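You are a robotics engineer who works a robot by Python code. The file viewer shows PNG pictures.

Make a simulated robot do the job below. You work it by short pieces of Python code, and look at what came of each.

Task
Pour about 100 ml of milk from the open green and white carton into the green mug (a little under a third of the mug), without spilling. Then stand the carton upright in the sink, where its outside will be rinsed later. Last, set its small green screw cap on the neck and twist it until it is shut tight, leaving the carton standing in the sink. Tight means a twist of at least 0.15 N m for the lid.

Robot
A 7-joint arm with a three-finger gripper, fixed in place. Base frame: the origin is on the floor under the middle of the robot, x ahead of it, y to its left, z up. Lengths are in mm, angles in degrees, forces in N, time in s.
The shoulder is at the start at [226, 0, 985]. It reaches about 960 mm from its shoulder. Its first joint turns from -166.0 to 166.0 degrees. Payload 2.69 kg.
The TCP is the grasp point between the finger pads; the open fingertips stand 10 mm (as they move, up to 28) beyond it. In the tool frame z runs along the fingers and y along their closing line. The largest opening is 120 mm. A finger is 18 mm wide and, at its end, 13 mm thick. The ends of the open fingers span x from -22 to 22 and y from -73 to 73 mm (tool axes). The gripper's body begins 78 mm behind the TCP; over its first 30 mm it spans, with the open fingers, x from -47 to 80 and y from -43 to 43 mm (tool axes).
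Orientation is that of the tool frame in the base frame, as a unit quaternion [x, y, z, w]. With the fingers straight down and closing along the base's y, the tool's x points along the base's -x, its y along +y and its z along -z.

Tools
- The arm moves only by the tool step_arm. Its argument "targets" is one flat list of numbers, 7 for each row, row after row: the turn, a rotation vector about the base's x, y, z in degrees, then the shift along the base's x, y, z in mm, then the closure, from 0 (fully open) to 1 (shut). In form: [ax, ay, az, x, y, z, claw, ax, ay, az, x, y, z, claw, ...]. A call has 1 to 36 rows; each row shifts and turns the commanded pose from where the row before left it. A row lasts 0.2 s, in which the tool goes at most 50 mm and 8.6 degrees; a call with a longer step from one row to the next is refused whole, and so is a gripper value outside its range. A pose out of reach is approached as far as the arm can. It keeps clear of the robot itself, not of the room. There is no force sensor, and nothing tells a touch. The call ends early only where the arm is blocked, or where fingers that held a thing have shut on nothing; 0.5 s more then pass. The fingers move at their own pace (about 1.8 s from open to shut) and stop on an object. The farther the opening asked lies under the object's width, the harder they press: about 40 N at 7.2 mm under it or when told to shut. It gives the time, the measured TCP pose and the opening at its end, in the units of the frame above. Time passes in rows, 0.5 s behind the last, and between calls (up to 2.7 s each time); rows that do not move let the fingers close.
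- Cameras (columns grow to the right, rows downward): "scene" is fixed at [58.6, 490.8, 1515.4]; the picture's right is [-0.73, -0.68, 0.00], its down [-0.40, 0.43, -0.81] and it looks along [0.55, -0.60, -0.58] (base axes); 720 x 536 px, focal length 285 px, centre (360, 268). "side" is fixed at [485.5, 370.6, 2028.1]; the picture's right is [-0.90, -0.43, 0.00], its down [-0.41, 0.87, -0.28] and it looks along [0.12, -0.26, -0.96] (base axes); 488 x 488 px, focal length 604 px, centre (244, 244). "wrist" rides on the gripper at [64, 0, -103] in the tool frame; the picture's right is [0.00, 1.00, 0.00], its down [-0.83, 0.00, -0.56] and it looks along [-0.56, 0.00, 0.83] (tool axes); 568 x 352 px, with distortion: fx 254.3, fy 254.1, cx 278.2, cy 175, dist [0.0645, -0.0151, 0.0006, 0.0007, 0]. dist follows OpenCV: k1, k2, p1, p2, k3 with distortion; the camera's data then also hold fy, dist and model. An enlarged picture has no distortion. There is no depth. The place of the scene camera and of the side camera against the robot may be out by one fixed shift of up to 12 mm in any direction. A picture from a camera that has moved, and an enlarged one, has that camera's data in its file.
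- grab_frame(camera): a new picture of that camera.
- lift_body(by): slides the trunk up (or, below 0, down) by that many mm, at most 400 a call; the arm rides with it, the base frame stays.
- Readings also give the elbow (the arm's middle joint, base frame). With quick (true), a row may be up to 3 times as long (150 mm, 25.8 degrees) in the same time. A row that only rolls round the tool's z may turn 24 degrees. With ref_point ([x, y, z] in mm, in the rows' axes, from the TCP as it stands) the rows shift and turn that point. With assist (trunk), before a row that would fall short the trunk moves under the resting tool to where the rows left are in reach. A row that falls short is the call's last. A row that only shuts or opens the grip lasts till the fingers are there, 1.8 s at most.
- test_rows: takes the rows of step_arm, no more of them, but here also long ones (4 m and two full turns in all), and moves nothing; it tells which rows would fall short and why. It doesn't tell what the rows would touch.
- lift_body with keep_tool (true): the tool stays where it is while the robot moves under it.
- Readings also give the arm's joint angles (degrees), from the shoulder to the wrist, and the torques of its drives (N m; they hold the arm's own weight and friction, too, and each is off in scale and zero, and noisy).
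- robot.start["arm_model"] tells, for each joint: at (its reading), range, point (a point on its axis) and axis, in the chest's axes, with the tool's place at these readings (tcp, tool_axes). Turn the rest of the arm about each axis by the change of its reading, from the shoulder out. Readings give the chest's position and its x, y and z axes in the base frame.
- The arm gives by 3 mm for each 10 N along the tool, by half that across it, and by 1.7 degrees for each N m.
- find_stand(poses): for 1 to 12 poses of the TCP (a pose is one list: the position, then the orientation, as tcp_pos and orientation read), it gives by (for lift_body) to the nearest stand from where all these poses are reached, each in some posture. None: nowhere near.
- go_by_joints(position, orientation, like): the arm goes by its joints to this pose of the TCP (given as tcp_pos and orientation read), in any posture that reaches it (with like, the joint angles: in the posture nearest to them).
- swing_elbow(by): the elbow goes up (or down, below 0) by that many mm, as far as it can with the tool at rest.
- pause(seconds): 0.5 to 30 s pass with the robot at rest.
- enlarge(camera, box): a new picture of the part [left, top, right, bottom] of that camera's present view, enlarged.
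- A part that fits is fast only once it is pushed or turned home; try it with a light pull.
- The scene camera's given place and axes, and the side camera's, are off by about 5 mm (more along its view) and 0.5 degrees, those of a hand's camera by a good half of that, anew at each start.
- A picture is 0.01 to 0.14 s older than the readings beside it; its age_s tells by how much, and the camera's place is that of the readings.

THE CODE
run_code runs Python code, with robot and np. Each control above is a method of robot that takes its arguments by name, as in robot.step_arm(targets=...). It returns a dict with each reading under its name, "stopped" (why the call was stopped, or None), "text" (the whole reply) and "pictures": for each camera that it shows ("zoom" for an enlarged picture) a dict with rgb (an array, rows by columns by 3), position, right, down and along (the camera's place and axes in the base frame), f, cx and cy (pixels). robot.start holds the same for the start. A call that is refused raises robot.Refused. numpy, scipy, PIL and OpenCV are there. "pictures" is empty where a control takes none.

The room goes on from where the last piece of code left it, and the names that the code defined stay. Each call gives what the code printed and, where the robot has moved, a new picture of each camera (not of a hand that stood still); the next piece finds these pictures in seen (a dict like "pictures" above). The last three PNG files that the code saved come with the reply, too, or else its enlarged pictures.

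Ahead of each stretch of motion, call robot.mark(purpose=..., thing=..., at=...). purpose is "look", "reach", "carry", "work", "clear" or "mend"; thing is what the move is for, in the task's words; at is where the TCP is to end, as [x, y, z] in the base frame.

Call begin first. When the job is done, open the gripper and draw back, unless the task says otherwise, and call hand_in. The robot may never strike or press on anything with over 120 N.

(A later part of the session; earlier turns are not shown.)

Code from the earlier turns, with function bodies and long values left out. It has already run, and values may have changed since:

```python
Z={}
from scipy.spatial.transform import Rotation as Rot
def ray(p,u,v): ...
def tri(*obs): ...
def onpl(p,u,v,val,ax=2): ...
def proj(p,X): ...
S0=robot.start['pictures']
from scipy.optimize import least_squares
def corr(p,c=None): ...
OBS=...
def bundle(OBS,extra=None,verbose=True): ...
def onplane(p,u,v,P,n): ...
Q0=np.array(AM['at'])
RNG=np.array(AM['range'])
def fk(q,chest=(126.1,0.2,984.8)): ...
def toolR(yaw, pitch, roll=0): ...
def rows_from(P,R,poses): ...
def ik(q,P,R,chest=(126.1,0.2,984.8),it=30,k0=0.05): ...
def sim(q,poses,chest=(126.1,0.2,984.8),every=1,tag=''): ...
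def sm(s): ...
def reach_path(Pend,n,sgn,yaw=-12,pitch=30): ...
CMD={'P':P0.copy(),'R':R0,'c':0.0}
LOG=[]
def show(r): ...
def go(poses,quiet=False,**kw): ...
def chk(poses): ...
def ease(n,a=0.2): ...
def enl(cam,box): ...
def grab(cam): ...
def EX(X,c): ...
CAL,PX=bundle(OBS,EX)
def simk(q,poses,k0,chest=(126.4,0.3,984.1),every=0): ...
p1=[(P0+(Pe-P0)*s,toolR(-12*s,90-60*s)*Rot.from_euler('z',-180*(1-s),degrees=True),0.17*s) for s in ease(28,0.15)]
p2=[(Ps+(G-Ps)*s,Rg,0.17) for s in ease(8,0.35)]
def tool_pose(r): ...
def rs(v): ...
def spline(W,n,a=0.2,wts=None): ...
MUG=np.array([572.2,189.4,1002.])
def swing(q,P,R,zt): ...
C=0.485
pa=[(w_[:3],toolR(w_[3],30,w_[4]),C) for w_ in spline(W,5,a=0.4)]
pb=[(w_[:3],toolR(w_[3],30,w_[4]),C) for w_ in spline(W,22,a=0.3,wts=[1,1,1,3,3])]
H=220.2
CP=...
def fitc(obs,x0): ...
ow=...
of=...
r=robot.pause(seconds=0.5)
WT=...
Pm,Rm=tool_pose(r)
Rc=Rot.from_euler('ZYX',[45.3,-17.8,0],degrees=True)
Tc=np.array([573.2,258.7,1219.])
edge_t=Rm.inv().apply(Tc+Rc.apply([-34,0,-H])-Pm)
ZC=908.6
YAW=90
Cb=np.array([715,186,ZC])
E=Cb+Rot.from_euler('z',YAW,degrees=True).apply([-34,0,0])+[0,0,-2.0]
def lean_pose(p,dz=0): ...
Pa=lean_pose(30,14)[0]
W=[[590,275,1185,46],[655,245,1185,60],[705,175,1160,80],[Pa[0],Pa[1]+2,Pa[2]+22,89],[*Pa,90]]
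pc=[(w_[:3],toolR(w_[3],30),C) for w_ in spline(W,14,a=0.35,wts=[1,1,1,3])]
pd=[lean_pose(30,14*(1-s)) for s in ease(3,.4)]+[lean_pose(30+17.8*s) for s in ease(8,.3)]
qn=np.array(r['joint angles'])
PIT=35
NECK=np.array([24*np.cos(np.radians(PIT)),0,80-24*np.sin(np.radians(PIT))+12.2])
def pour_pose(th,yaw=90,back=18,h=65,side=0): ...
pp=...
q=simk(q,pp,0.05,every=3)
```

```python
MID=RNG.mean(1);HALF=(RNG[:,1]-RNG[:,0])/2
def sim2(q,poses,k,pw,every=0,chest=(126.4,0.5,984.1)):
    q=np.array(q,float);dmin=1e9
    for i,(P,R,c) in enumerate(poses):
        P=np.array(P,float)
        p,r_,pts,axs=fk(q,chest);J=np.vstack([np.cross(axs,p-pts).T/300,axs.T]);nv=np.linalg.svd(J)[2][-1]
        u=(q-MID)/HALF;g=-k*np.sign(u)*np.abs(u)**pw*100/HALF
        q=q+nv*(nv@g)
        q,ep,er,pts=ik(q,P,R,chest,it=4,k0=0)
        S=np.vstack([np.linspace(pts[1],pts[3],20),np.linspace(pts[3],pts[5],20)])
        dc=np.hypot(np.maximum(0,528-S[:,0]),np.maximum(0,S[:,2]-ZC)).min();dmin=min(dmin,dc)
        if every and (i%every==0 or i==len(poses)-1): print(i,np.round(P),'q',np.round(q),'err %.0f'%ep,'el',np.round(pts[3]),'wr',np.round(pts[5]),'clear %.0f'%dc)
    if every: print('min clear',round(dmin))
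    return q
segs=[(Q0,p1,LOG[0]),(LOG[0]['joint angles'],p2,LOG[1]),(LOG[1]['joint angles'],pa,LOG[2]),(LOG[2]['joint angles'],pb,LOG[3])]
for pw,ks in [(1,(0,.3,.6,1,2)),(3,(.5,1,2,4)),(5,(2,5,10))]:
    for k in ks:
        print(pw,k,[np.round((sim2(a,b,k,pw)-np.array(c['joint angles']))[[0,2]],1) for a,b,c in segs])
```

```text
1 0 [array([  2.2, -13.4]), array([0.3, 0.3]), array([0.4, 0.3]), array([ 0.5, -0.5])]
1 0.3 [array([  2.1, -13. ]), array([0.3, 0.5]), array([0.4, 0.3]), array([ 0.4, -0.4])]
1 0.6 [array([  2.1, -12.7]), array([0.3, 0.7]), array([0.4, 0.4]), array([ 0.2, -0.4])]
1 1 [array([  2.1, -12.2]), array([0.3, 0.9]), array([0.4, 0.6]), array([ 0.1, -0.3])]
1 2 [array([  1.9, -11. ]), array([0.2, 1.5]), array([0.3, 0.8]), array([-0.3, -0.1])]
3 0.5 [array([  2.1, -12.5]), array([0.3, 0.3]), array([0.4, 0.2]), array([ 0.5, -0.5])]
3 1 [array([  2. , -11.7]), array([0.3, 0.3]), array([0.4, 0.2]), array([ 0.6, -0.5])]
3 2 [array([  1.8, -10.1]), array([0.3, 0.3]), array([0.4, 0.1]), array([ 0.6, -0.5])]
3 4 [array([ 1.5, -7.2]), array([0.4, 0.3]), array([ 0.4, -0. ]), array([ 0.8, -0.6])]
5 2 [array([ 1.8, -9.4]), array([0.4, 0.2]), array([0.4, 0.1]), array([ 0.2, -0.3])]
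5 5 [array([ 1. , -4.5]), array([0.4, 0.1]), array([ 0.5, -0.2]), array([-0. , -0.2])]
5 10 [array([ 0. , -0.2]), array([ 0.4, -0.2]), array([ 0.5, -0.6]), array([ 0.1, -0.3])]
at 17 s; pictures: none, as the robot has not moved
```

```python
def S2(q,poses,every=0): return sim2(q,poses,10,5,every)
for YAW,Cb in [(55,np.array([722,190,ZC])),(65,np.array([722,190,ZC]))]:
    E=Cb+Rot.from_euler('z',YAW,degrees=True).apply([-34,0,0])+[0,0,-2.0]
    Pa=lean_pose(30,14)[0]
    W=[[590,275,1185,46],[640,232,1175,46+(YAW-46)*.45],[Pa[0]-6,Pa[1]+10,Pa[2]+26,YAW-1],[*Pa,YAW]]
    pc=[(w_[:3],toolR(w_[3],30),C) for w_ in spline(W,12,a=0.35,wts=[1,1,1,3])]
    pd=[lean_pose(30,14*(1-s)) for s in ease(3,.4)]+[lean_pose(30+17.8*s) for s in ease(8,.3)]
    print(YAW,[np.round([np.linalg.norm((P_+R_.apply(edge_t))[:2]-MUG[:2]),(P_+R_.apply(edge_t))[2]]) for P_,R_,_ in pc[::2]])
    q=S2(qn,pc+pd,every=7)
    G2=Cb+[0,0,H+12.2]-Rot.from_euler('z',YAW,degrees=True).apply(NECK)
    q=S2(q,[(pd[-1][0]*(1-s)+s*G2,toolR(YAW,47.8-12.8*s),C) for s in ease(5)],every=9)
    pp=[(G2+[0,0,12],toolR(YAW,35),C)]+[pour_pose(*w_) for w_ in spline([[3,YAW+5,125,160,-40],[15,YAW+18,70,150,-10],[30,92,25,115,0],[50,95,20,75,0],[80,95,18,62,0]],20,wts=[3,3,1,1,1])]
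    print('pour no swing');S2(q,pp,every=5)
    q=swing(q,G2,toolR(YAW,35),1150)
    print('pour swing');S2(q,pp,every=5)
```

```text
55 [array([ 97., 997.]), array([ 91., 994.]), array([ 91., 987.]), array([108., 972.]), array([126., 945.]), array([132., 923.])]
0 [ 592.  273. 1185.] q [ 30. 103. -38. 122. -97.  88.  51.] err 0 el [ 536. -154. 1090.] wr [ 451.  126. 1302.] clear 169
7 [ 685.  172. 1147.] q [ 42.  87. -38. 117. -91.  82.  21.] err 0 el [ 511. -223.  991.] wr [ 563.    8. 1265.] clear 85
14 [ 697.  152. 1094.] q [ 47.  80. -43. 120. -91.  77.  15.] err 0 el [ 488. -247.  949.] wr [ 580.  -15. 1212.] clear 57
21 [ 729.  197. 1089.] q [ 38.  96. -51. 104. -85.  85.  15.] err 0 el [ 524. -197. 1041.] wr [ 637.   66. 1262.] clear 131
22 [ 730.  199. 1089.] q [ 38.  96. -51. 103. -85.  85.  15.] err 0 el [ 525. -195. 1044.] wr [ 639.   70. 1263.] clear 134
min clear 56
0 [ 728.  196. 1085.] q [ 39.  95. -51. 105. -85.  84.  15.] err 0 el [ 521. -203. 1036.] wr [ 634.   63. 1255.] clear 127
4 [ 711.  174. 1063.] q [ 47.  85. -50. 118. -91.  74.  16.] err 0 el [ 491. -246.  973.] wr [ 600.   16. 1198.] clear 74
min clear 74
pour no swing
0 [ 711.  174. 1075.] q [ 47.  86. -50. 117. -89.  75.  16.] err 0 el [ 493. -244.  982.] wr [ 600.   16. 1210.] clear 82
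5 [ 662.  118. 1081.] q [ 55.  82. -44. 121. -78.  78.  -8.] err 0 el [ 451. -282.  958.] wr [ 567.  -52. 1213.] clear 91
10 [ 646.  171. 1056.] q [ 50.  76. -47. 123. -77.  74. -34.] err 0 el [ 474. -255.  920.] wr [ 585.  -23. 1175.] clear 54
15 [ 666.  178. 1037.] q [ 53.  65. -51. 131. -93.  63. -58.] err 0 el [ 450. -251.  851.] wr [ 567.  -24. 1107.] clear 47
20 [ 671.  178. 1060.] q [  54.   60.  -52.  134. -101.   53.  -74.] err 0 el [ 437. -244.  821.] wr [ 555.  -25. 1084.] clear 47
min clear 47
pour swing
0 [ 711.  174. 1075.] q [ 64. 115. -67. 117. -63.  42.   7.] err 0 el [ 395. -275. 1147.] wr [ 600.   16. 1210.] clear 264
5 [ 662.  118. 1081.] q [ 70.  99. -57. 121. -62.  56. -16.] err 0 el [ 376. -320. 1061.] wr [ 567.  -52. 1213.] clear 214
10 [ 646.  171. 1056.] q [ 60.  89. -57. 123. -66.  58. -40.] err 0 el [ 431. -297.  995.] wr [ 585.  -23. 1175.] clear 130
15 [ 666.  178. 1037.] q [ 62.  78. -61. 131. -86.  47. -59.] err 0 el [ 420. -299.  924.] wr [ 567.  -24. 1107.] clear 94
20 [ 671.  178. 1060.] q [ 63.  72. -62. 134. -97.  39. -70.] err 0 el [ 412. -295.  890.] wr [ 555.  -25. 1084.] clear 82
min clear 82
65 [array([ 97., 997.]), array([ 91., 994.]), array([ 91., 987.]), array([110., 974.]), array([131., 946.]), array([138., 924.])]
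0 [ 592.  273. 1185.] q [ 30. 103. -38. 122. -97.  88.  50.] err 0 el [ 536. -154. 1089.] wr [ 451.  126. 1302.] clear 169
7 [ 690.  170. 1149.] q [ 40.  84. -36. 111. -84.  83.   9.] err 0 el [ 518. -213.  977.] wr [ 597.  -12. 1266.] clear 69
14 [ 704.  148. 1094.] q [ 45.  78. -41. 113. -83.  79.   1.] err 0 el [ 496. -235.  935.] wr [ 618.  -37. 1212.] clear 41
21 [ 728.  199. 1089.] q [ 37.  94. -50. 100. -80.  86.   3.] err 0 el [ 529. -192. 1030.] wr [ 660.   53. 1262.] clear 120
22 [ 728.  200. 1089.] q [ 37.  94. -50.  99. -79.  86.   3.] err 0 el [ 530. -190. 1034.] wr [ 661.   57. 1263.] clear 124
min clear 41
0 [ 727.  197. 1085.] q [ 38.  93. -50. 101. -80.  85.   3.] err 0 el [ 526. -198. 1026.] wr [ 658.   49. 1255.] clear 117
4 [ 714.  172. 1063.] q [ 46.  82. -49. 113. -83.  76.   2.] err 0 el [ 497. -239.  959.] wr [ 632.   -3. 1198.] clear 60
min clear 60
pour no swing
0 [ 714.  172. 1075.] q [ 45.  84. -48. 111. -81.  76.   2.] err 0 el [ 498. -238.  969.] wr [ 632.   -3. 1210.] clear 67
5 [ 675.  134. 1082.] q [ 50.  81. -44. 114. -72.  80. -19.] err 0 el [ 475. -260.  954.] wr [ 613.  -51. 1214.] clear 69
10 [ 646.  172. 1053.] q [ 50.  75. -47. 123. -78.  74. -36.] err 0 el [ 474. -254.  915.] wr [ 585.  -23. 1170.] clear 52
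15 [ 666.  178. 1038.] q [ 53.  65. -51. 131. -93.  62. -59.] err 0 el [ 449. -250.  849.] wr [ 568.  -25. 1106.] clear 47
20 [ 671.  178. 1060.] q [  54.   60.  -52.  134. -101.   53.  -74.] err 0 el [ 437. -244.  821.] wr [ 555.  -25. 1084.] clear 47
min clear 47
pour swing
0 [ 714.  172. 1075.] q [ 64. 115. -71. 111. -46.  43. -16.] err 0 el [ 399. -272. 1148.] wr [ 632.   -3. 1210.] clear 263
5 [ 675.  134. 1082.] q [ 66. 102. -61. 114. -50.  57. -32.] err 0 el [ 398. -305. 1074.] wr [ 613.  -51. 1214.] clear 210
10 [ 646.  172. 1053.] q [ 63.  93. -60. 123. -62.  53. -44.] err 0 el [ 416. -306. 1020.] wr [ 585.  -23. 1170.] clear 158
15 [ 666.  178. 1038.] q [ 65.  83. -65. 131. -82.  41. -61.] err 0 el [ 408. -311.  953.] wr [ 568.  -25. 1106.] clear 115
20 [ 671.  178. 1060.] q [ 66.  77. -65. 134. -96.  33. -69.] err 0 el [ 402. -309.  920.] wr [ 555.  -25. 1084.] clear 100
min clear 100
at 17 s; pictures: none, as the robot has not moved
```

```python
for YAW,isw in [(55,0),(75,0),(75,5),(85,5)]:
    Cb=np.array([722,192,ZC])
    E=Cb+Rot.from_euler('z',YAW,degrees=True).apply([-34,0,0])+[0,0,-2.0]
    Pa=lean_pose(30,14)[0]
    W=[[590,275,1185,46],[645,228,1180,46+(YAW-46)*.45],[Pa[0]-6,Pa[1]+10,Pa[2]+30,YAW-1],[*Pa,YAW]]
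    pc=[(w_[:3],toolR(w_[3],30),C) for w_ in spline(W,12,a=0.35,wts=[1,1,1,3])]
    pd=[lean_pose(30,14*(1-s)) for s in ease(3,.4)]+[lean_pose(30+17.8*s) for s in ease(8,.3)]
    print('==',YAW,isw)
    q=S2(qn,pc[:isw+1],every=9);q=swing(q,*pc[isw][:2],1180)
    G2=Cb+[0,0,H+12.2]-Rot.from_euler('z',YAW,degrees=True).apply(NECK)
    pe=[(pd[-1][0]*(1-s)+s*G2,toolR(YAW,47.8-12.8*s),C) for s in ease(5)]
    q=S2(q,pc[isw:]+pd+pe,every=9)
    pp=[(G2+[0,0,12],toolR(YAW,35),C)]+[pour_pose(*w_) for w_ in spline([[3,YAW+3,125,160,-10],[30,92,25,115,0],[50,95,20,75,0],[80,95,18,62,0]],20,wts=[3,3,1,1,1])]
    S2(q,pp,every=30)
```

```text
== 55 0
0 [ 592.  273. 1185.] q [ 30. 103. -38. 122. -97.  88.  51.] err 0 el [ 536. -154. 1090.] wr [ 451.  126. 1303.] clear 169
min clear 169
0 [ 592.  273. 1185.] q [ 48. 117. -44. 122. -85.  66.  51.] err 0 el [ 451. -211. 1172.] wr [ 451.  126. 1303.] clear 251
9 [ 695.  157. 1120.] q [ 52.  90. -47. 118. -84.  70.  16.] err 0 el [ 470. -266. 1005.] wr [ 577.   -9. 1237.] clear 113
18 [ 714.  178. 1093.] q [ 47.  94. -51. 112. -83.  74.  15.] err 0 el [ 490. -243. 1032.] wr [ 608.   28. 1241.] clear 129
27 [ 711.  176. 1063.] q [ 50.  88. -53. 118. -88.  70.  16.] err 0 el [ 482. -256.  992.] wr [ 600.   18. 1198.] clear 96
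min clear 96
0 [ 711.  176. 1075.] q [ 49.  89. -52. 117. -87.  71.  16.] err 0 el [ 484. -253. 1001.] wr [ 600.   18. 1210.] clear 102
20 [ 671.  178. 1060.] q [  55.   61.  -54.  134. -101.   52.  -73.] err 0 el [ 435. -250.  827.] wr [ 555.  -25. 1084.] clear 50
min clear 50
== 75 0
0 [ 592.  273. 1185.] q [ 30. 102. -38. 122. -97.  88.  50.] err 0 el [ 536. -154. 1089.] wr [ 452.  125. 1302.] clear 168
min clear 168
0 [ 592.  273. 1185.] q [ 49. 118. -45. 122. -84.  64.  50.] err 0 el [ 447. -213. 1175.] wr [ 452.  125. 1302.] clear 255
9 [ 709.  151. 1121.] q [ 46.  85. -44. 103. -69.  77. -11.] err 0 el [ 497. -240.  979.] wr [ 656.  -45. 1239.] clear 77
18 [ 719.  176. 1093.] q [ 43.  91. -50. 101. -69.  79. -11.] err 0 el [ 507. -226. 1010.] wr [ 672.   -1. 1241.] clear 104
27 [ 717.  173. 1063.] q [ 46.  85. -52. 106. -71.  74. -12.] err 0 el [ 496. -240.  973.] wr [ 667.  -13. 1198.] clear 72
min clear 65
0 [ 717.  173. 1075.] q [ 46.  86. -51. 105. -70.  75. -12.] err 0 el [ 498. -238.  982.] wr [ 667.  -13. 1210.] clear 80
20 [ 671.  178. 1060.] q [  56.   62.  -55.  134. -100.   50.  -73.] err 0 el [ 432. -256.  833.] wr [ 555.  -25. 1084.] clear 53
min clear 53
== 75 5
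0 [ 592.  273. 1185.] q [ 30. 102. -38. 122. -97.  88.  50.] err 0 el [ 536. -154. 1089.] wr [ 452.  125. 1302.] clear 168
5 [ 665.  207. 1175.] q [ 35.  89. -35. 111. -85.  83.  14.] err 0 el [ 533. -191. 1004.] wr [ 576.   23. 1293.] clear 95
min clear 95
0 [ 665.  207. 1175.] q [ 64. 119. -57. 111. -47.  46.  -4.] err 0 el [ 389. -262. 1173.] wr [ 576.   23. 1293.] clear 278
9 [ 712.  148. 1094.] q [ 58.  96. -60. 106. -53.  61. -22.] err 0 el [ 443. -284. 1040.] wr [ 659.  -49. 1212.] clear 156
18 [ 725.  200. 1085.] q [ 45. 105. -62.  96. -60.  73. -14.] err 0 el [ 493. -219. 1092.] wr [ 683.   42. 1255.] clear 183
22 [ 717.  173. 1063.] q [ 51.  92. -59. 106. -63.  66. -16.] err 0 el [ 474. -261. 1018.] wr [ 667.  -13. 1198.] clear 122
min clear 122
0 [ 717.  173. 1075.] q [ 51.  93. -58. 105. -62.  67. -16.] err 0 el [ 476. -258. 1024.] wr [ 667.  -13. 1210.] clear 127
20 [ 671.  178. 1060.] q [ 60.  67. -59. 134. -99.  45. -72.] err 0 el [ 423. -277.  860.] wr [ 555.  -25. 1084.] clear 66
min clear 66
== 85 5
0 [ 592.  273. 1185.] q [ 30. 102. -38. 122. -97.  88.  50.] err 0 el [ 536. -155. 1088.] wr [ 452.  125. 1302.] clear 168
5 [ 667.  207. 1176.] q [ 34.  87. -34. 107. -80.  84.   7.] err 0 el [ 538. -183.  997.] wr [ 599.   15. 1294.] clear 88
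min clear 88
0 [ 667.  207. 1176.] q [ 63. 119. -60. 107. -37.  48. -17.] err 0 el [ 394. -258. 1173.] wr [ 599.   15. 1294.] clear 276
9 [ 719.  146. 1094.] q [ 54.  97. -62.  97. -44.  67. -36.] err 0 el [ 462. -268. 1042.] wr [ 702.  -57. 1212.] clear 149
18 [ 724.  200. 1085.] q [ 43. 105. -64.  91. -52.  76. -27.] err 0 el [ 501. -209. 1093.] wr [ 710.   38. 1255.] clear 181
22 [ 720.  172. 1063.] q [ 49.  93. -60.  99. -54.  70. -30.] err 0 el [ 486. -249. 1021.] wr [ 703.  -20. 1198.] clear 120
min clear 120
0 [ 720.  172. 1075.] q [ 48.  94. -59.  97. -54.  71. -29.] err 0 el [ 488. -246. 1027.] wr [ 703.  -20. 1210.] clear 125
20 [ 671.  178. 1060.] q [ 61.  69. -60. 134. -98.  42. -71.] err 0 el [ 418. -286.  873.] wr [ 555.  -25. 1084.] clear 73
min clear 73
at 17 s; pictures: none, as the robot has not moved
```

```python
YAW=85;Cb=np.array([722,192,ZC])
E=Cb+Rot.from_euler('z',YAW,degrees=True).apply([-34,0,0])+[0,0,-2.0]
W=[[590,275,1185,46],[634,243,1186,58],[670,205,1186,70]]
pc=[(w_[:3],toolR(w_[3],30),C) for w_ in spline(W,8,a=0.4,wts=[1,1,1,3])]
chk(pc)
robot.mark(purpose='mend',thing='milk carton',at=[float(v) for v in lean_pose(47.8)[0]])
r=go(pc)
r=robot.swing_elbow(by=float(1170-r['elbow'][2]));show(r);LOG.append(r)
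Z['w6']=enl('wrist',[90,60,470,300])
Z['s6']=enl('scene',[180,170,340,320])
Z['d6']=enl('side',[100,170,260,330])
```

```text
rows 8 max turn 5.02 max shift 22.2
every row is in reach
t 18.7 stopped None pos [ 672.1  203.7 1185.8] dP [ 2.1 -1.3 -0.2] dR [ 0.04 -0.29 -0.2 ] open 67.0
  q [ 31.6  87.6 -31.9 105.5 -82.1  86.6   7. ] tq [-0.06 22.84  7.74 -2.03 -0.47 -4.31 -0.08] elbow [ 544.  -173.2  998.4] chest [126.6   0.9 984.3]
t 20.4 stopped None pos [ 671.8  203.4 1186.2] dP [ 1.8 -1.6  0.2] dR [-0.01  0.03  0.07] open 67.0
  q [ 61.9 118.9 -59.2 105.3 -38.1  49.3 -15.6] tq [  0.45  13.22   9.08 -11.48   0.78  -4.15   0.  ] elbow [ 396.7 -254.7 1175.1] chest [126.8  -0.6 985.9]
at 20 s; pictures: scene, wrist, side, 046_zoom.png, 047_zoom.png, 048_zoom.png
```

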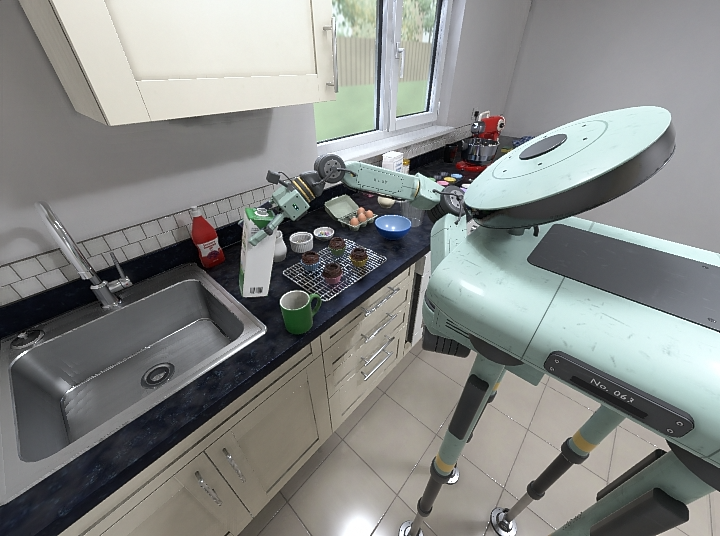

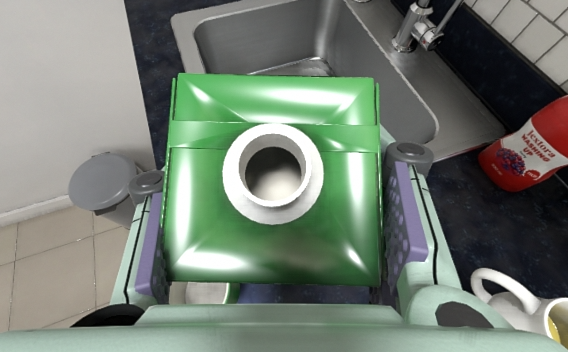

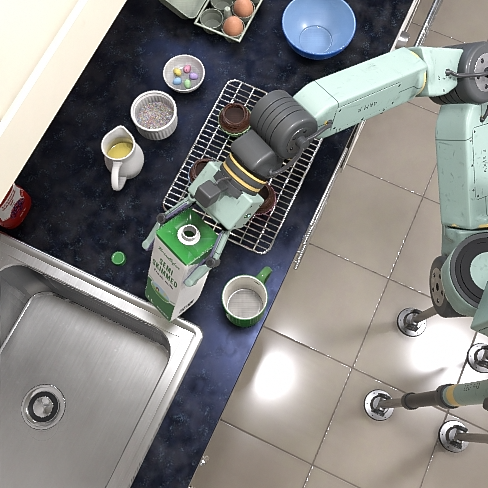

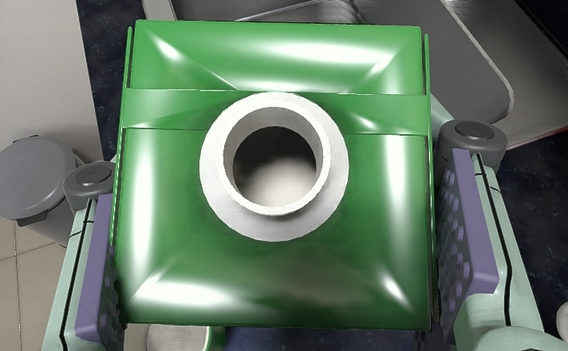

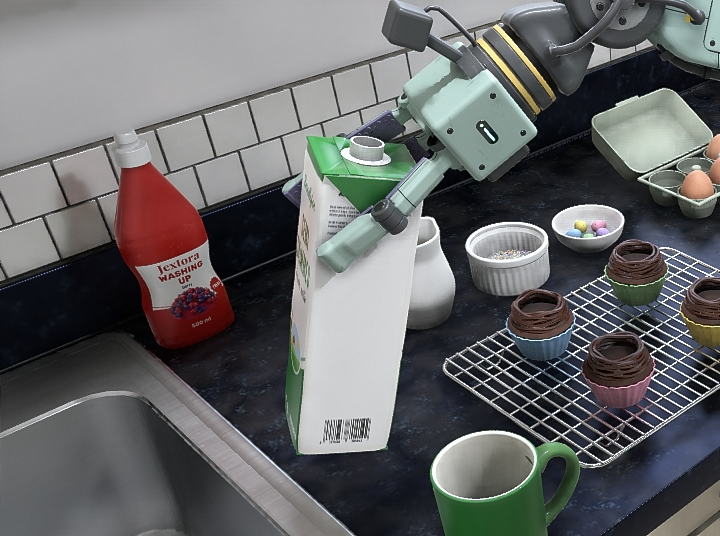

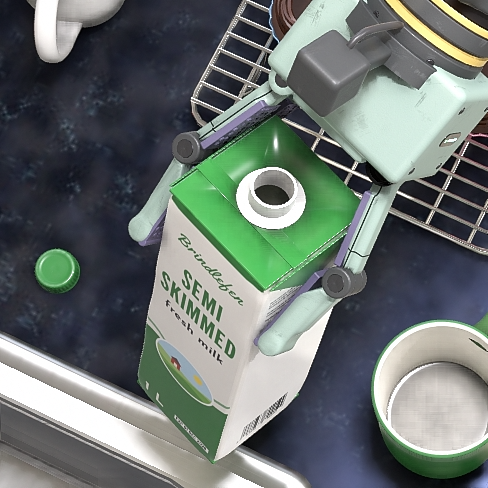

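```python
of=[(Z['s6'],'neck',367,142,2),(Z['s6'],'bl',320,174,2),(Z['s6'],'br',306,135,2),(Z['s6'],'Bl',297,455,2),(Z['s6'],'Fl',388,450,2),
    (Z['d6'],'neck',274,187,2),(Z['d6'],'br',169,191,2),(Z['d6'],'bl',262,291,2),(Z['d6'],'Br',137,381,2),(Z['d6'],'Bl',213,464,2)]
x2=fitc(of,[665,180,1220,70,-18,0])
Pm,Rm=tool_pose(r);Rc=Rot.from_euler('ZYX',x2[3:],degrees=True)
print('edge in tool',Rm.inv().apply(x2[:3]+Rc.apply([-34,0,-H])-Pm),edge_t)
if abs(x2[4]+17.6)<1.2:
    Pa=lean_pose(30,0)[0]
    W=[[670,205,1186,70],[703,167,1158,80],[Pa[0]-1,Pa[1]+2,Pa[2]+22,85],[*Pa,85]]
    pc=[(w_[:3],toolR(w_[3],30),C) for w_ in spline(W,12,a=0.45,wts=[1,1,1,3])]
    pd=[lean_pose(30+17.5*s) for s in ease(8,.35)]
    chk(pc+pd)
    r=go(pc+pd)
    Z['w7']=enl('wrist',[90,60,470,300])
    Z['s7']=enl('scene',[180,190,340,340])
    Z['d7']=enl('side',[90,180,250,340])
```

```text
fit [ 662.81  183.55 1220.9    68.08  -17.01    0.64] res [ 0.63 -0.33  0.85 -0.28  0.63  0.38  0.1  -0.36  0.04 -0.24 -0.59  0.76 -1.13 -0.84  0.42  0.96  0.04 -0.33  0.03  0.67]
edge in tool [-155.75   -2.96  101.83] [-156.41   -1.41  103.77]
rows 20 max turn 3.36 max shift 19.9
every row is in reach
t 24.6 stopped None pos [ 725.5  202.5 1091.8] dP [ 1.12 -0.54  3.03] dR [ 0.37 -0.13 -0.09] open 67.0
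  q [ 43.6 110.1 -67.3  89.5 -47.3  73.9 -29.9] tq [ 0.17 19.32  7.76 -4.4   1.03 -1.77  0.07] elbow [ 490.7 -207.8 1119.7] chest [127.   -0.4 984.1]
at 25 s; pictures: scene, wrist, side, 052_zoom.png, 053_zoom.png, 054_zoom.png
```

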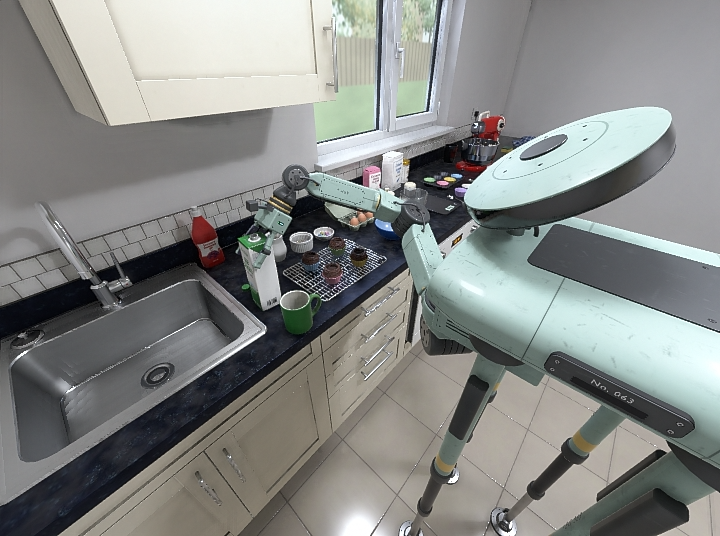

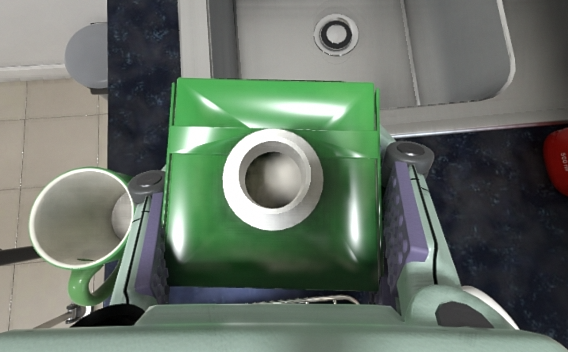

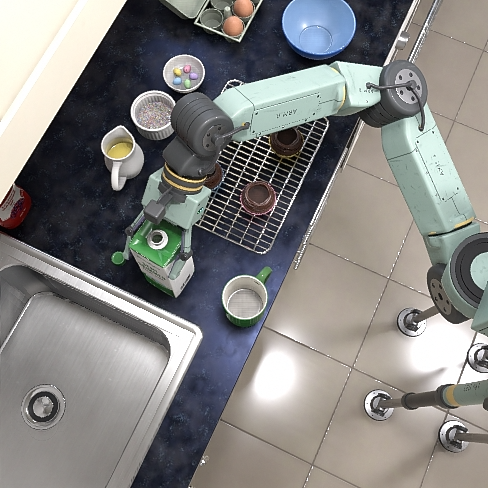

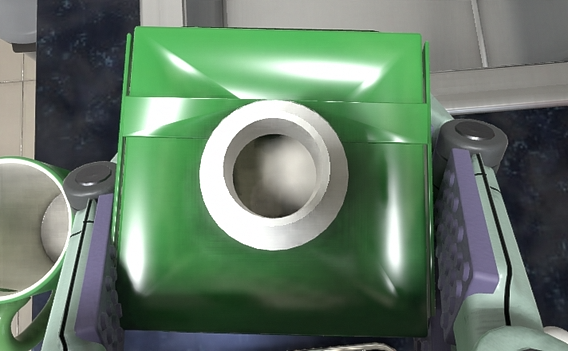

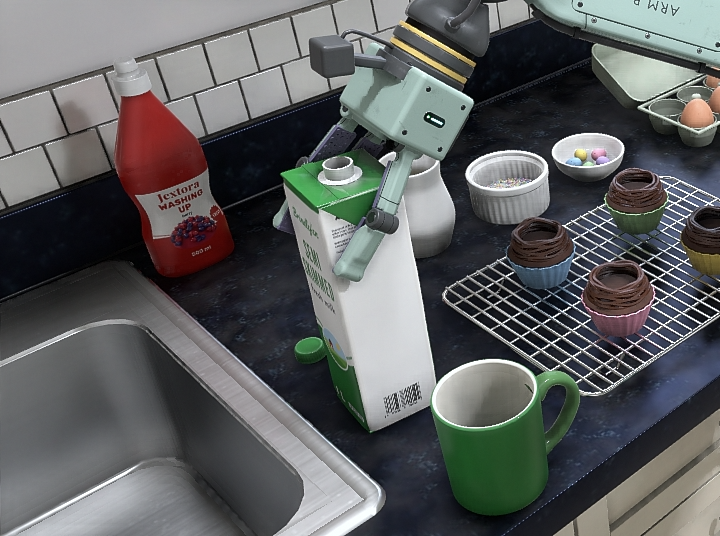

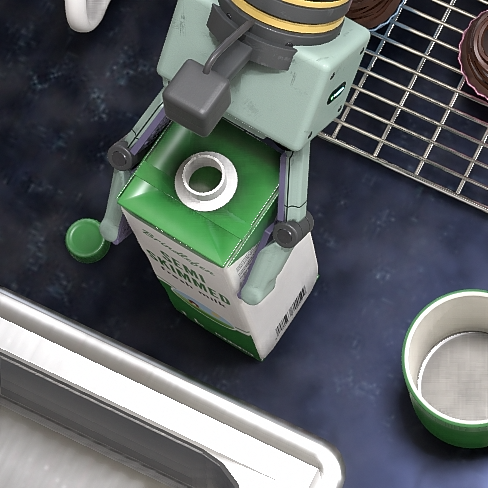

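```python
of=[(Z['s7'],'neck',338,163,2),(Z['s7'],'bl',318,209,2),(Z['s7'],'br',281,173,2),(Z['s7'],'Bl',371,433,2),
    (Z['d7'],'neck',205,173,2),(Z['d7'],'br',119,199,2),(Z['d7'],'bl',224,262,2),(Z['d7'],'Br',174,308,2),(Z['d7'],'Bl',261,362,2)]
x2=fitc(of,[722,192,1129,85,0,0])
ow=[(Z['w7'],'fl',118,330,2),(Z['w7'],'fr',427,336,2),(Z['w7'],'bl',135,27,2),(Z['w7'],'br',421,33,2),(Z['w7'],'neck',273,172,1)]
x1=fitc(ow,[722,192,1129,85,0,0])
p,R_,pts,axs=fk(np.array(r['joint angles']))
print('lever',np.array([np.cross(p-pts[i],[0,0,1])@axs[i] for i in range(7)]))
Z['w7m']=enl('wrist',[0,155,200,279])
Z['w7d']=enl('wrist',[280,0,400,74])
Z['m7']=enl('side',[205,255,290,340])
print(proj(corr(Z['w7d']),PX['drain']))
```

```text
fit [ 723.69  186.53 1128.94   83.96   -2.22   -0.21] res [ 1.24 -0.26  0.86 -0.53  0.81  0.16 -0.63  0.01 -0.44 -0.61 -1.56  0.12  0.33  1.83  0.15 -0.1   0.29 -0.16]
fit [ 721.64  188.31 1128.78   84.07   -3.9    -0.48] res [-0.76 -0.81  0.31 -0.58 -0.99  1.19  1.    0.43  0.19 -0.06]
lever [   0.    222.16  460.22 -187.97   76.27 -139.34   -0.02]
[[267.62 165.74]]
at 25 s; pictures: 056_zoom.png, 057_zoom.png, 058_zoom.png
```

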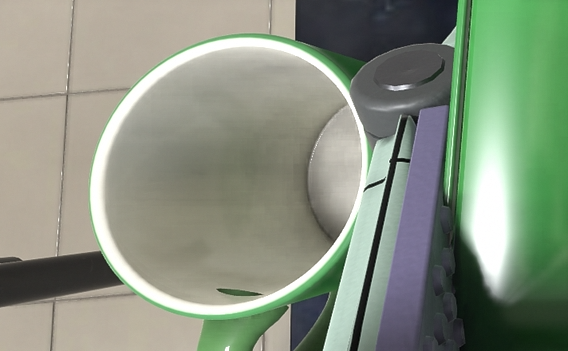

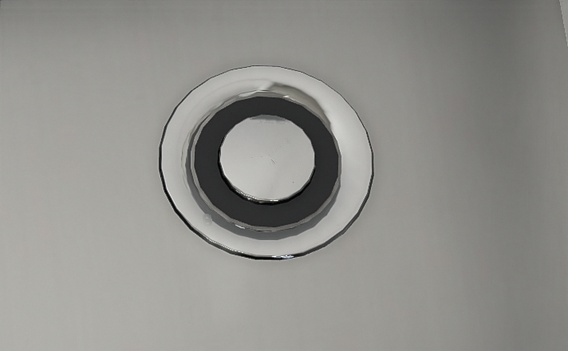

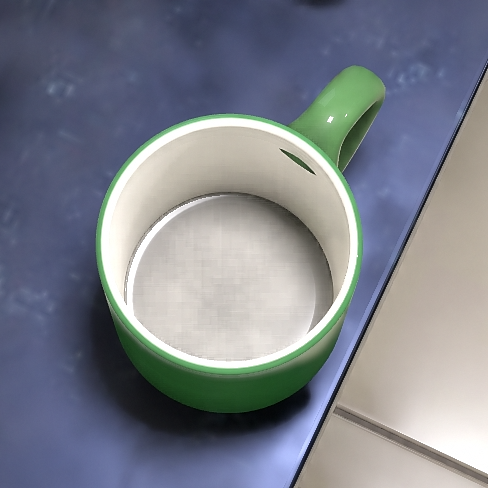

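```python
YG=84.3
Rz=Rot.from_euler('z',YG,degrees=True)
Cb=np.array([723.2,195.3,ZC])
G2=Cb+[0,0,H+12.2]-Rz.apply(NECK)+[-1,0.5,-1]
Pa=CMD['P'].copy();Pb=Pa+Rz.apply([5,0,0])
pp=[(Pa+(Pb-Pa)*s,toolR(85,47.5),C) for s in (0.5,1.0)]+[(Pb,toolR(85,47.5),0.25)]
pp+=[(Pb+(G2-Pb)*s,toolR(85+(YG-85)*s,47.5-12.5*s),0.25) for s in ease(6,.4)]
chk(pp)
robot.mark(purpose='mend',thing='milk carton',at=[float(v) for v in G2])
r=go(pp)
Z['w8']=enl('wrist',[90,0,470,240])
Z['s8']=enl('scene',[180,190,340,340])
Z['d8']=enl('side',[90,180,250,340])
```

```text
rows 9 max turn 3.41 max shift 11.5
every row is in reach
t 27.7 stopped None pos [ 721.7  174.7 1062.3] dP [ 1.45 -1.54  0.73] dR [-0.02  0.06 -0.03] open 89.2
  q [ 51.6  99.3 -66.3  99.  -47.   64.3 -33.5] tq [-0.04 18.16  7.38 -2.83  0.73 -1.62 -0.12] elbow [ 470.2 -259.7 1057.8] chest [126.9  -0.4 984.3]
at 28 s; pictures: scene, wrist, side, 061_zoom.png, 062_zoom.png, 063_zoom.png
```

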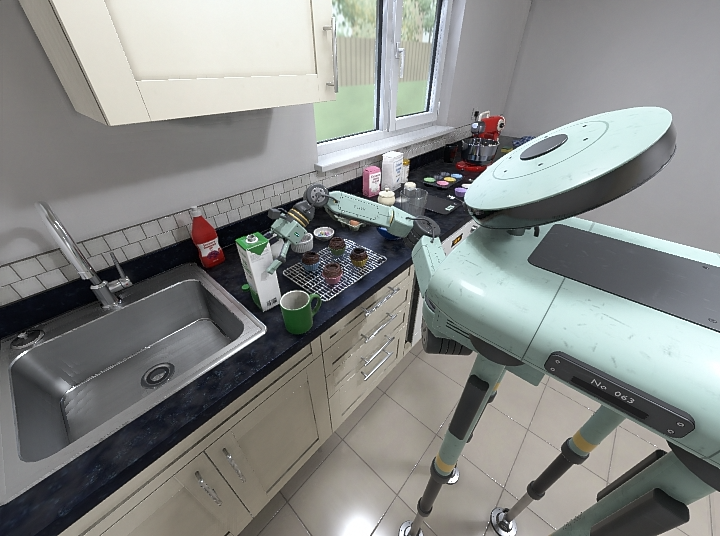

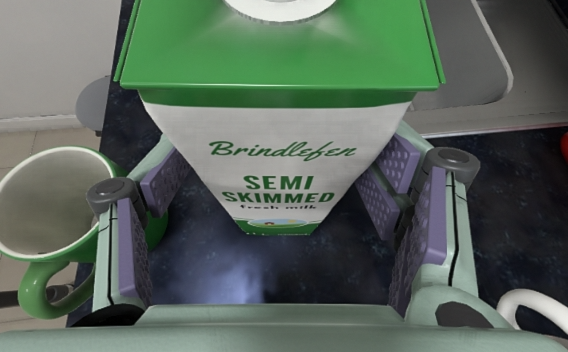

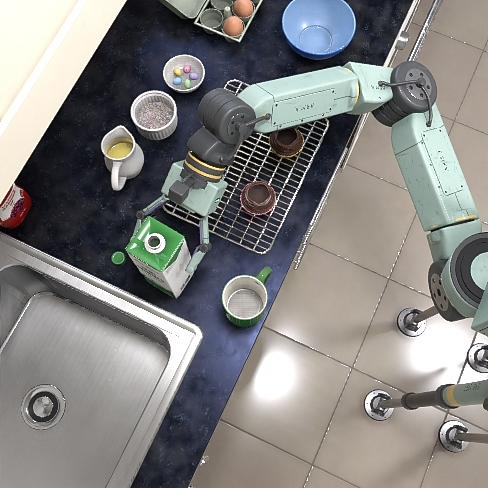

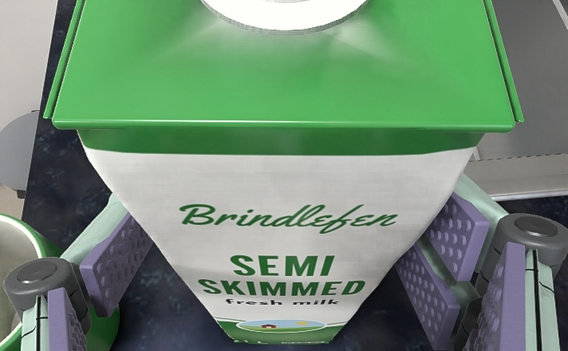

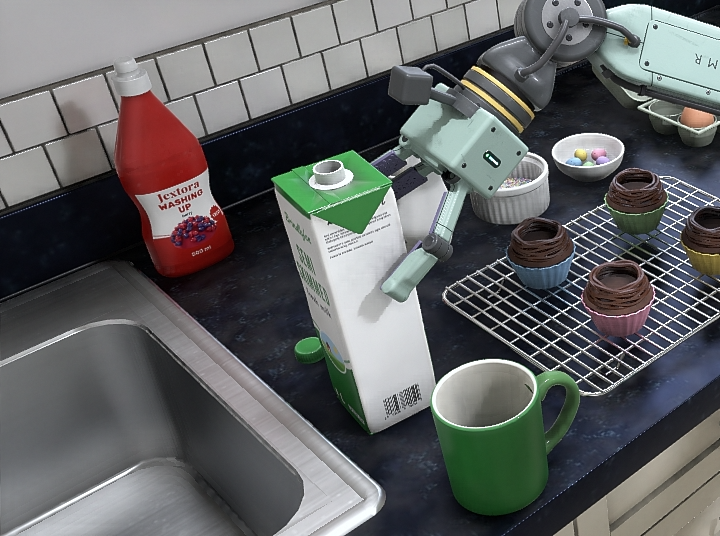

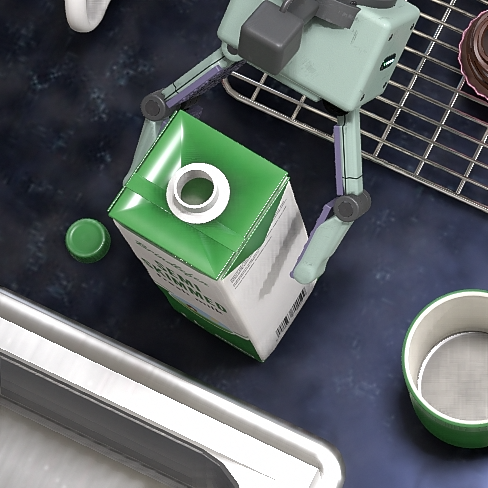

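```python
OBS['n8']=[(Z['s8'],329,167,1),(Z['d8'],195,186,1)]
OBS['fl8']=[(Z['s8'],388.5,182,2),(Z['d8'],286,171.5,1.5),(Z['w8'],51,123,2)]
OBS['fr8']=[(Z['s8'],351,151,1.5),(Z['d8'],181,110.5,1.5),(Z['w8'],516,126,2)]
OBS['tip8']=[(Z['s8'],385,293,2),(Z['d8'],291,276,2)]
OBS['drain']=[(Z['tap'],384,476.5,1),(Z['sdrain'],97,306,1.5),(Z['w7d'],267,165,1.5)]
OBS['slit']=[(Z['w7m'],240,292,3),(Z['smug'],298,162,2)]
def EX2(X,c): return EX(X,c)+[(X['n8'][2]-X['neck'][2])/.3,(X['fl8'][2]-X['ctl'][2])/.3,(X['fr8'][2]-X['ctl'][2])/.3]
CAL,PX=bundle(OBS,EX2)
Pm,Rm=tool_pose(r)
print('neck rel TCP',Rz.inv().apply(PX['n8']-Pm),'tip in tool',Rm.inv().apply(PX['tip8']-Pm))
e=PX['fl8']-PX['fr8'];print('yaw',np.degrees(np.arctan2(-e[0],e[1])))
def circ_res(p,uvs,c,rad):
    return [np.linalg.norm(onpl(corr(p),u,v,c[2])[:2]-c[:2])-rad for u,v in uvs]
rim_s=[(229,126),(109,245),(350,245),(229,361),(144,161),(315,329)]
rim_w=[(240,47),(103,190),(222,306),(360,165)]
rim_m=[(368,255),(531,225),(460,189),(440,290)]
s=least_squares(lambda v:circ_res(Z['smug'],rim_s,v[:3],v[3])+circ_res(Z['w7m'],rim_w,v[:3],v[3])+circ_res(Z['m'],rim_m,v[:3],v[3]),[572,189,1002,36]);print('inner rim',s.x,s.fun);RIM=s.x
bot_s=[(229,192),(124,298),(333,293),(155,222),(303,223)]
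bot_w=[(348,104),(307,180),(335,245),(316,140)]
s=least_squares(lambda v:circ_res(Z['smug'],bot_s,v[:3],v[3])+circ_res(Z['w7m'],bot_w,v[:3],v[3]),[572,189,915,34]);print('inner bottom',s.x,s.fun)
s=least_squares(lambda v:circ_res(Z['smug'],bot_s,np.r_[RIM[:2],v[0]],v[1])+circ_res(Z['w7m'],bot_w,np.r_[RIM[:2],v[0]],v[1]),[915,34]);print('inner bottom coax',s.x,s.fun)
Z['mz']=enl('side',[218,271,272,325])
```

```text
cost 11.814279476420493 cal [ 0.54 -1.69  1.13  0.06  0.15  0.27 -0.53  1.88  0.65 -0.24 -0.09 -0.16  0.79  0.65  0.6  -0.09 -0.03 -0.04  0.47  0.62  0.42]
rA [581.23  82.   926.22] sd [1.7  1.14 3.24] res [-0.4  -1.67 -1.49 -0.17  0.   -1.18]
rB [796.34  83.13 926.67] sd [2.4  1.26 3.02] res [-2.51 -0.91  1.08 -0.25 -0.41 -0.63]
rC [ 584.67 -226.52  921.43] sd [2.25 3.86 4.38] res [-0.2   0.4  -0.65  0.31 -0.45 -0.07]
cap [830.32 208.48 918.72] sd [1.2  0.68 2.06] res [-0.4  -0.19  0.71 -0.15  0.09  0.23]
cbl [1036.33  153.7   908.68] sd [1.68 0.77 2.16] res [-0.81  1.11  0.11 -0.15  0.61 -0.14]
cbr [1023.26   90.34  908.69] sd [1.6  0.78 2.17] res [ 0.36  0.2   0.13 -1.08 -0.6   0.16]
csun [1025.12  113.11  989.26] sd [1.47 0.68 2.  ] res [ 0.45 -0.13 -0.11  0.23 -0.16 -0.06]
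mug [ 571.94  189.51 1002.48] sd [1.24 1.14 2.19] res [-1.01  0.38  0.56 -0.49]
drain [872.71 528.39 734.59] sd [1.69 2.25 2.24] res [ 0.58  0.06 -0.15  0.61  0.23 -0.2 ]
blue [748.22  -2.53 978.15] sd [2.44 1.67 3.08] res [ 3.95  2.89 -1.17  1.09 -0.36  2.09]
ctl [1035.42  154.89 1129.71] sd [1.23 0.81 1.55] res [-1.85 -1.79  0.3   0.32]
ctr [1021.82   90.72 1129.67] sd [1.21 0.83 1.57] res [-2.65 -1.79  0.44  0.3 ]
cul [1101.72  140.91 1128.88] sd [3.14 0.96 2.16] res [-1.24 -0.86  0.25  0.24]
cur [1088.1    76.18 1128.88] sd [3.03 1.39 2.17] res [ 0.56 -0.2  -0.14 -0.02]
neck [1061.09  115.94 1141.02] sd [2.05 0.89 1.79] res [ 0.72  0.72 -0.12 -0.13]
n8 [ 724.1   194.77 1140.99] sd [1.09 1.02 1.79] res [-0.14 -0.25  0.1   0.03]
fl8 [ 688.58  166.19 1129.78] sd [0.89 0.97 1.55] res [ 3.12 -0.37  0.17  0.97  0.55 -0.11]
fr8 [ 753.39  159.77 1129.69] sd [0.84 0.91 1.56] res [ 1.53 -0.3  -1.28 -0.5  -0.45 -0.3 ]
tip8 [ 677.41  198.44 1048.46] sd [1.62 1.39 2.93] res [-1.52  0.56  0.87 -0.81]
slit [565.29 155.45 989.67] sd [1.21 1.08 2.24] res [-0.12  2.07 -0.56  0.87]
neck rel TCP [20.21 -0.4  78.69] tip in tool [ -0.35 -46.43  23.69]
yaw 84.34319429675203
inner rim [ 572.06  189.21 1003.63   35.58] [ 0.34  0.8   0.33  0.09  0.58  0.7   0.76 -0.1  -0.41  0.06 -0.26  1.2  -1.98 -2.12]
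inner bottom [572.52 189.45 917.24  33.93] [ 0.06 -0.09 -0.05 -0.03  0.    0.15 -0.38  0.17  0.16]
inner bottom coax [916.49  34.  ] [ 0.13  0.37 -0.62  0.37 -0.33  0.35 -0.44 -0.07  0.23]
at 28 s; pictures: 065_zoom.png
```

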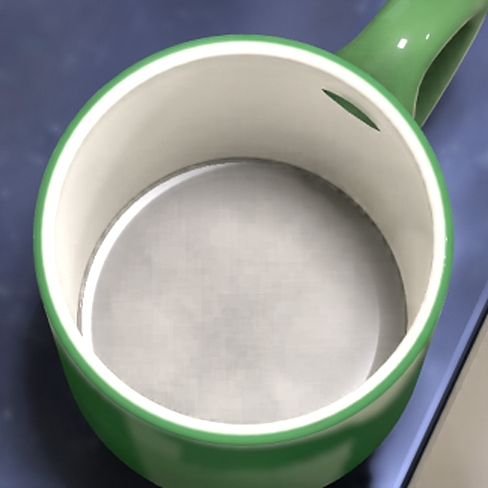

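```python
C=0.51
Rg2=CMD['R']
pp=[(G2,Rg2,C)]+[(G2+np.array([-6,0,22])*s,Rg2,C) for s in ease(4,.4)]
robot.mark(purpose='carry',thing='milk carton',at=[650,170,1060])
r=go(pp)
Z['w9']=enl('wrist',[90,0,470,240])
Z['s9']=enl('scene',[180,190,340,340])
Z['d9']=enl('side',[90,180,250,340])
```

```text
t 30.2 stopped None pos [ 714.1  175.8 1084.3] dP [-0.15 -0.44  0.73] dR [-0.01  0.2   0.05] open 66.6
  q [ 51.5 101.1 -64.3  98.1 -45.7  65.8 -32.2] tq [ 0.48 19.69 10.44 -4.76  2.02 -3.67 -0.08] elbow [ 470.1 -254.4 1069.9] chest [127.4  -0.3 984.2]
at 30 s; pictures: scene, wrist, side, 067_zoom.png, 068_zoom.png, 069_zoom.png
```

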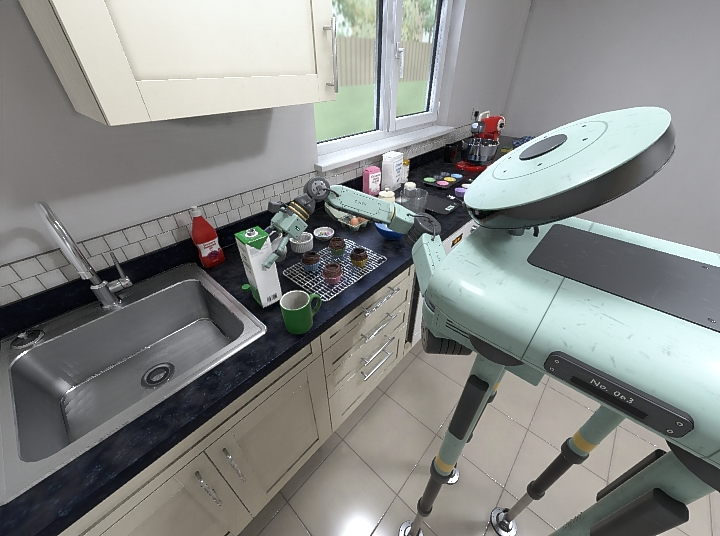

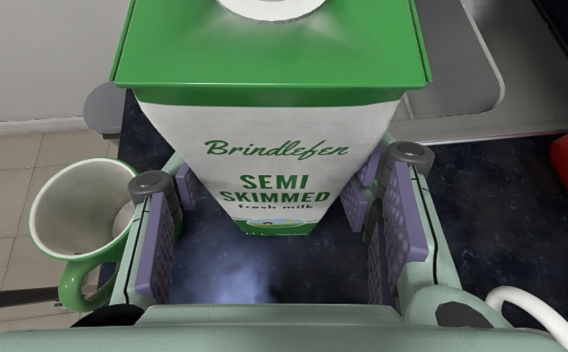

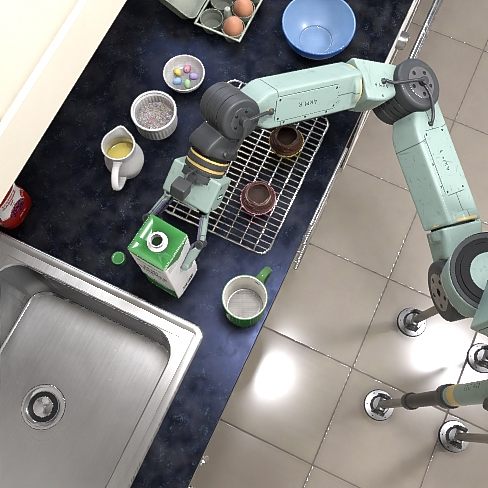

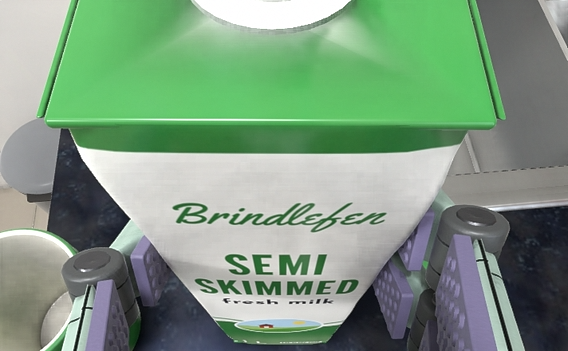

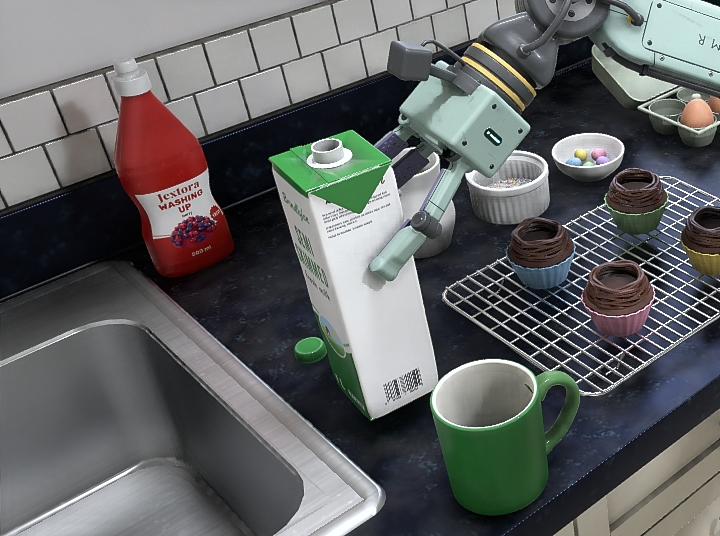

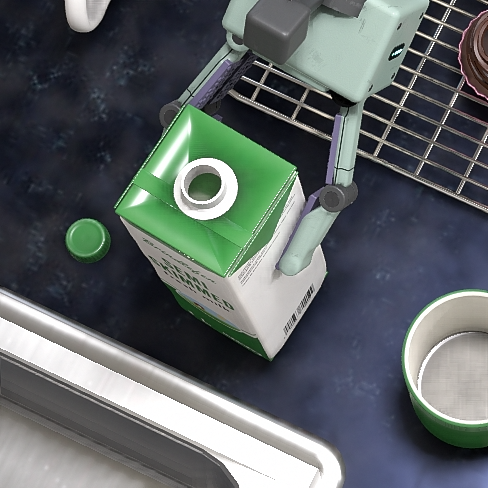

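```python
of=[(Z['s9'],'neck',326,146,1.5),(Z['s9'],'bl',307,192,2),(Z['s9'],'br',270,157,2),(Z['s9'],'Bl',371,421,2),
    (Z['d9'],'neck',204,182,1.5),(Z['d9'],'fr',191,105,2),(Z['d9'],'fl',297,167,2),(Z['d9'],'Bl',270,360,2),
    (Z['w9'],'fl',45,122,2),(Z['w9'],'fr',498,124,2)]
x2=fitc(of,[717,195,1151,84,0,0])
Pm,Rm=tool_pose(r);Rc=Rot.from_euler('ZYX',x2[3:],degrees=True)
NECK=Rz.inv().apply(x2[:3]+Rc.apply([0,0,12])-Pm);print('NECK',NECK)
MUG=np.array([572.1,189.3,1003.6])
T2C=toolR(0,35)
def boxpts(lo,hi,n=9):
    return np.stack(np.meshgrid(*[np.linspace(a,b,max(2,int((b-a)/3))) for a,b in zip(lo,hi)]),-1).reshape(-1,3)
cart=boxpts([-35,32,-232],[35,35,-12])+NECK
fing=T2C.apply(np.vstack([boxpts([-9,-52,-27],[9,-45,28]),boxpts([-11,-55,-36],[11,-45,-18]),boxpts([-9,-52,-78],[9,-45,-27]),boxpts([-47,-50,-140],[47,-44,-78])]))
def mugdist(X):
    rr=np.linalg.norm(X[:,:2]-MUG[:2],axis=1)
    d1=np.hypot(np.maximum(0,rr-40.5),np.maximum(0,X[:,2]-MUG[2]))
    dh=np.linalg.norm(np.maximum(0,np.abs(X-[562,132,960])-[12,22,42]),axis=1)
    return min(d1.min(),dh.min())
def clear(pose):
    P,R,_=pose;Rc=R*T2C.inv();A=Rc.apply(cart)+P;B=Rc.apply(fing)+P
    return round(mugdist(A),1),round(mugdist(B),1),round(A[:,2].min()-ZC)
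for th in (20,30,40,45,50,55,60,65,70,75,80):
    out=[]
    for back in (15,20):
        for h in range(30,220,2):
            if min(clear(pour_pose(th,92,back,h))[:2])>=8: out.append((back,h,clear(pour_pose(th,92,back,h))));break
    print(th,out)
print(Rz.inv().apply(x2[:3]+Rc.apply([0,10,12])-MUG))
```

```text
fit [ 716.13  196.83 1149.77   84.02    0.49   -0.41] res [-0.32  0.2  -1.08  1.18 -1.35  1.12 -0.4  -0.02 -1.74  1.63 -2.24 -0.39 -0.01  1.52 -0.11  0.39 -1.94  1.25  1.23  0.85]
NECK [21.23  0.15 77.47]
20 [(15, 168, (np.float64(8.6), np.float64(58.9), 36)), (20, 154, (np.float64(8.4), np.float64(44.9), 22))]
30 [(15, 118, (np.float64(12.0), np.float64(9.7), 0)), (20, 118, (np.float64(16.3), np.float64(9.7), 0))]
40 [(15, 108, (np.float64(24.9), np.float64(8.1), 9)), (20, 102, (np.float64(24.9), np.float64(8.1), 3))]
45 [(15, 96, (np.float64(24.9), np.float64(8.0), 9)), (20, 92, (np.float64(25.6), np.float64(8.8), 5))]
50 [(15, 86, (np.float64(24.5), np.float64(8.3), 13)), (20, 78, (np.float64(21.6), np.float64(8.6), 5))]
55 [(15, 76, (np.float64(22.6), np.float64(9.1), 17)), (20, 56, (np.float64(9.1), np.float64(10.8), -3))]
60 [(15, 54, (np.float64(9.0), np.float64(11.7), 11)), (20, 50, (np.float64(8.1), np.float64(15.1), 7))]
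65 [(15, 50, (np.float64(9.6), np.float64(13.5), 24)), (20, 46, (np.float64(8.2), np.float64(11.9), 20))]
70 [(15, 46, (np.float64(9.5), np.float64(10.1), 38)), (20, 44, (np.float64(9.4), np.float64(9.9), 36))]
75 [(15, 44, (np.float64(10.9), np.float64(8.1), 55)), (20, 44, (np.float64(12.2), np.float64(9.4), 55))]
80 [(15, 46, (np.float64(15.9), np.float64(9.7), 76)), (20, 44, (np.float64(14.8), np.float64(8.6), 74))]
[  21.95 -132.49  158.1 ]
at 30 s; pictures: none, as the robot has not moved
```

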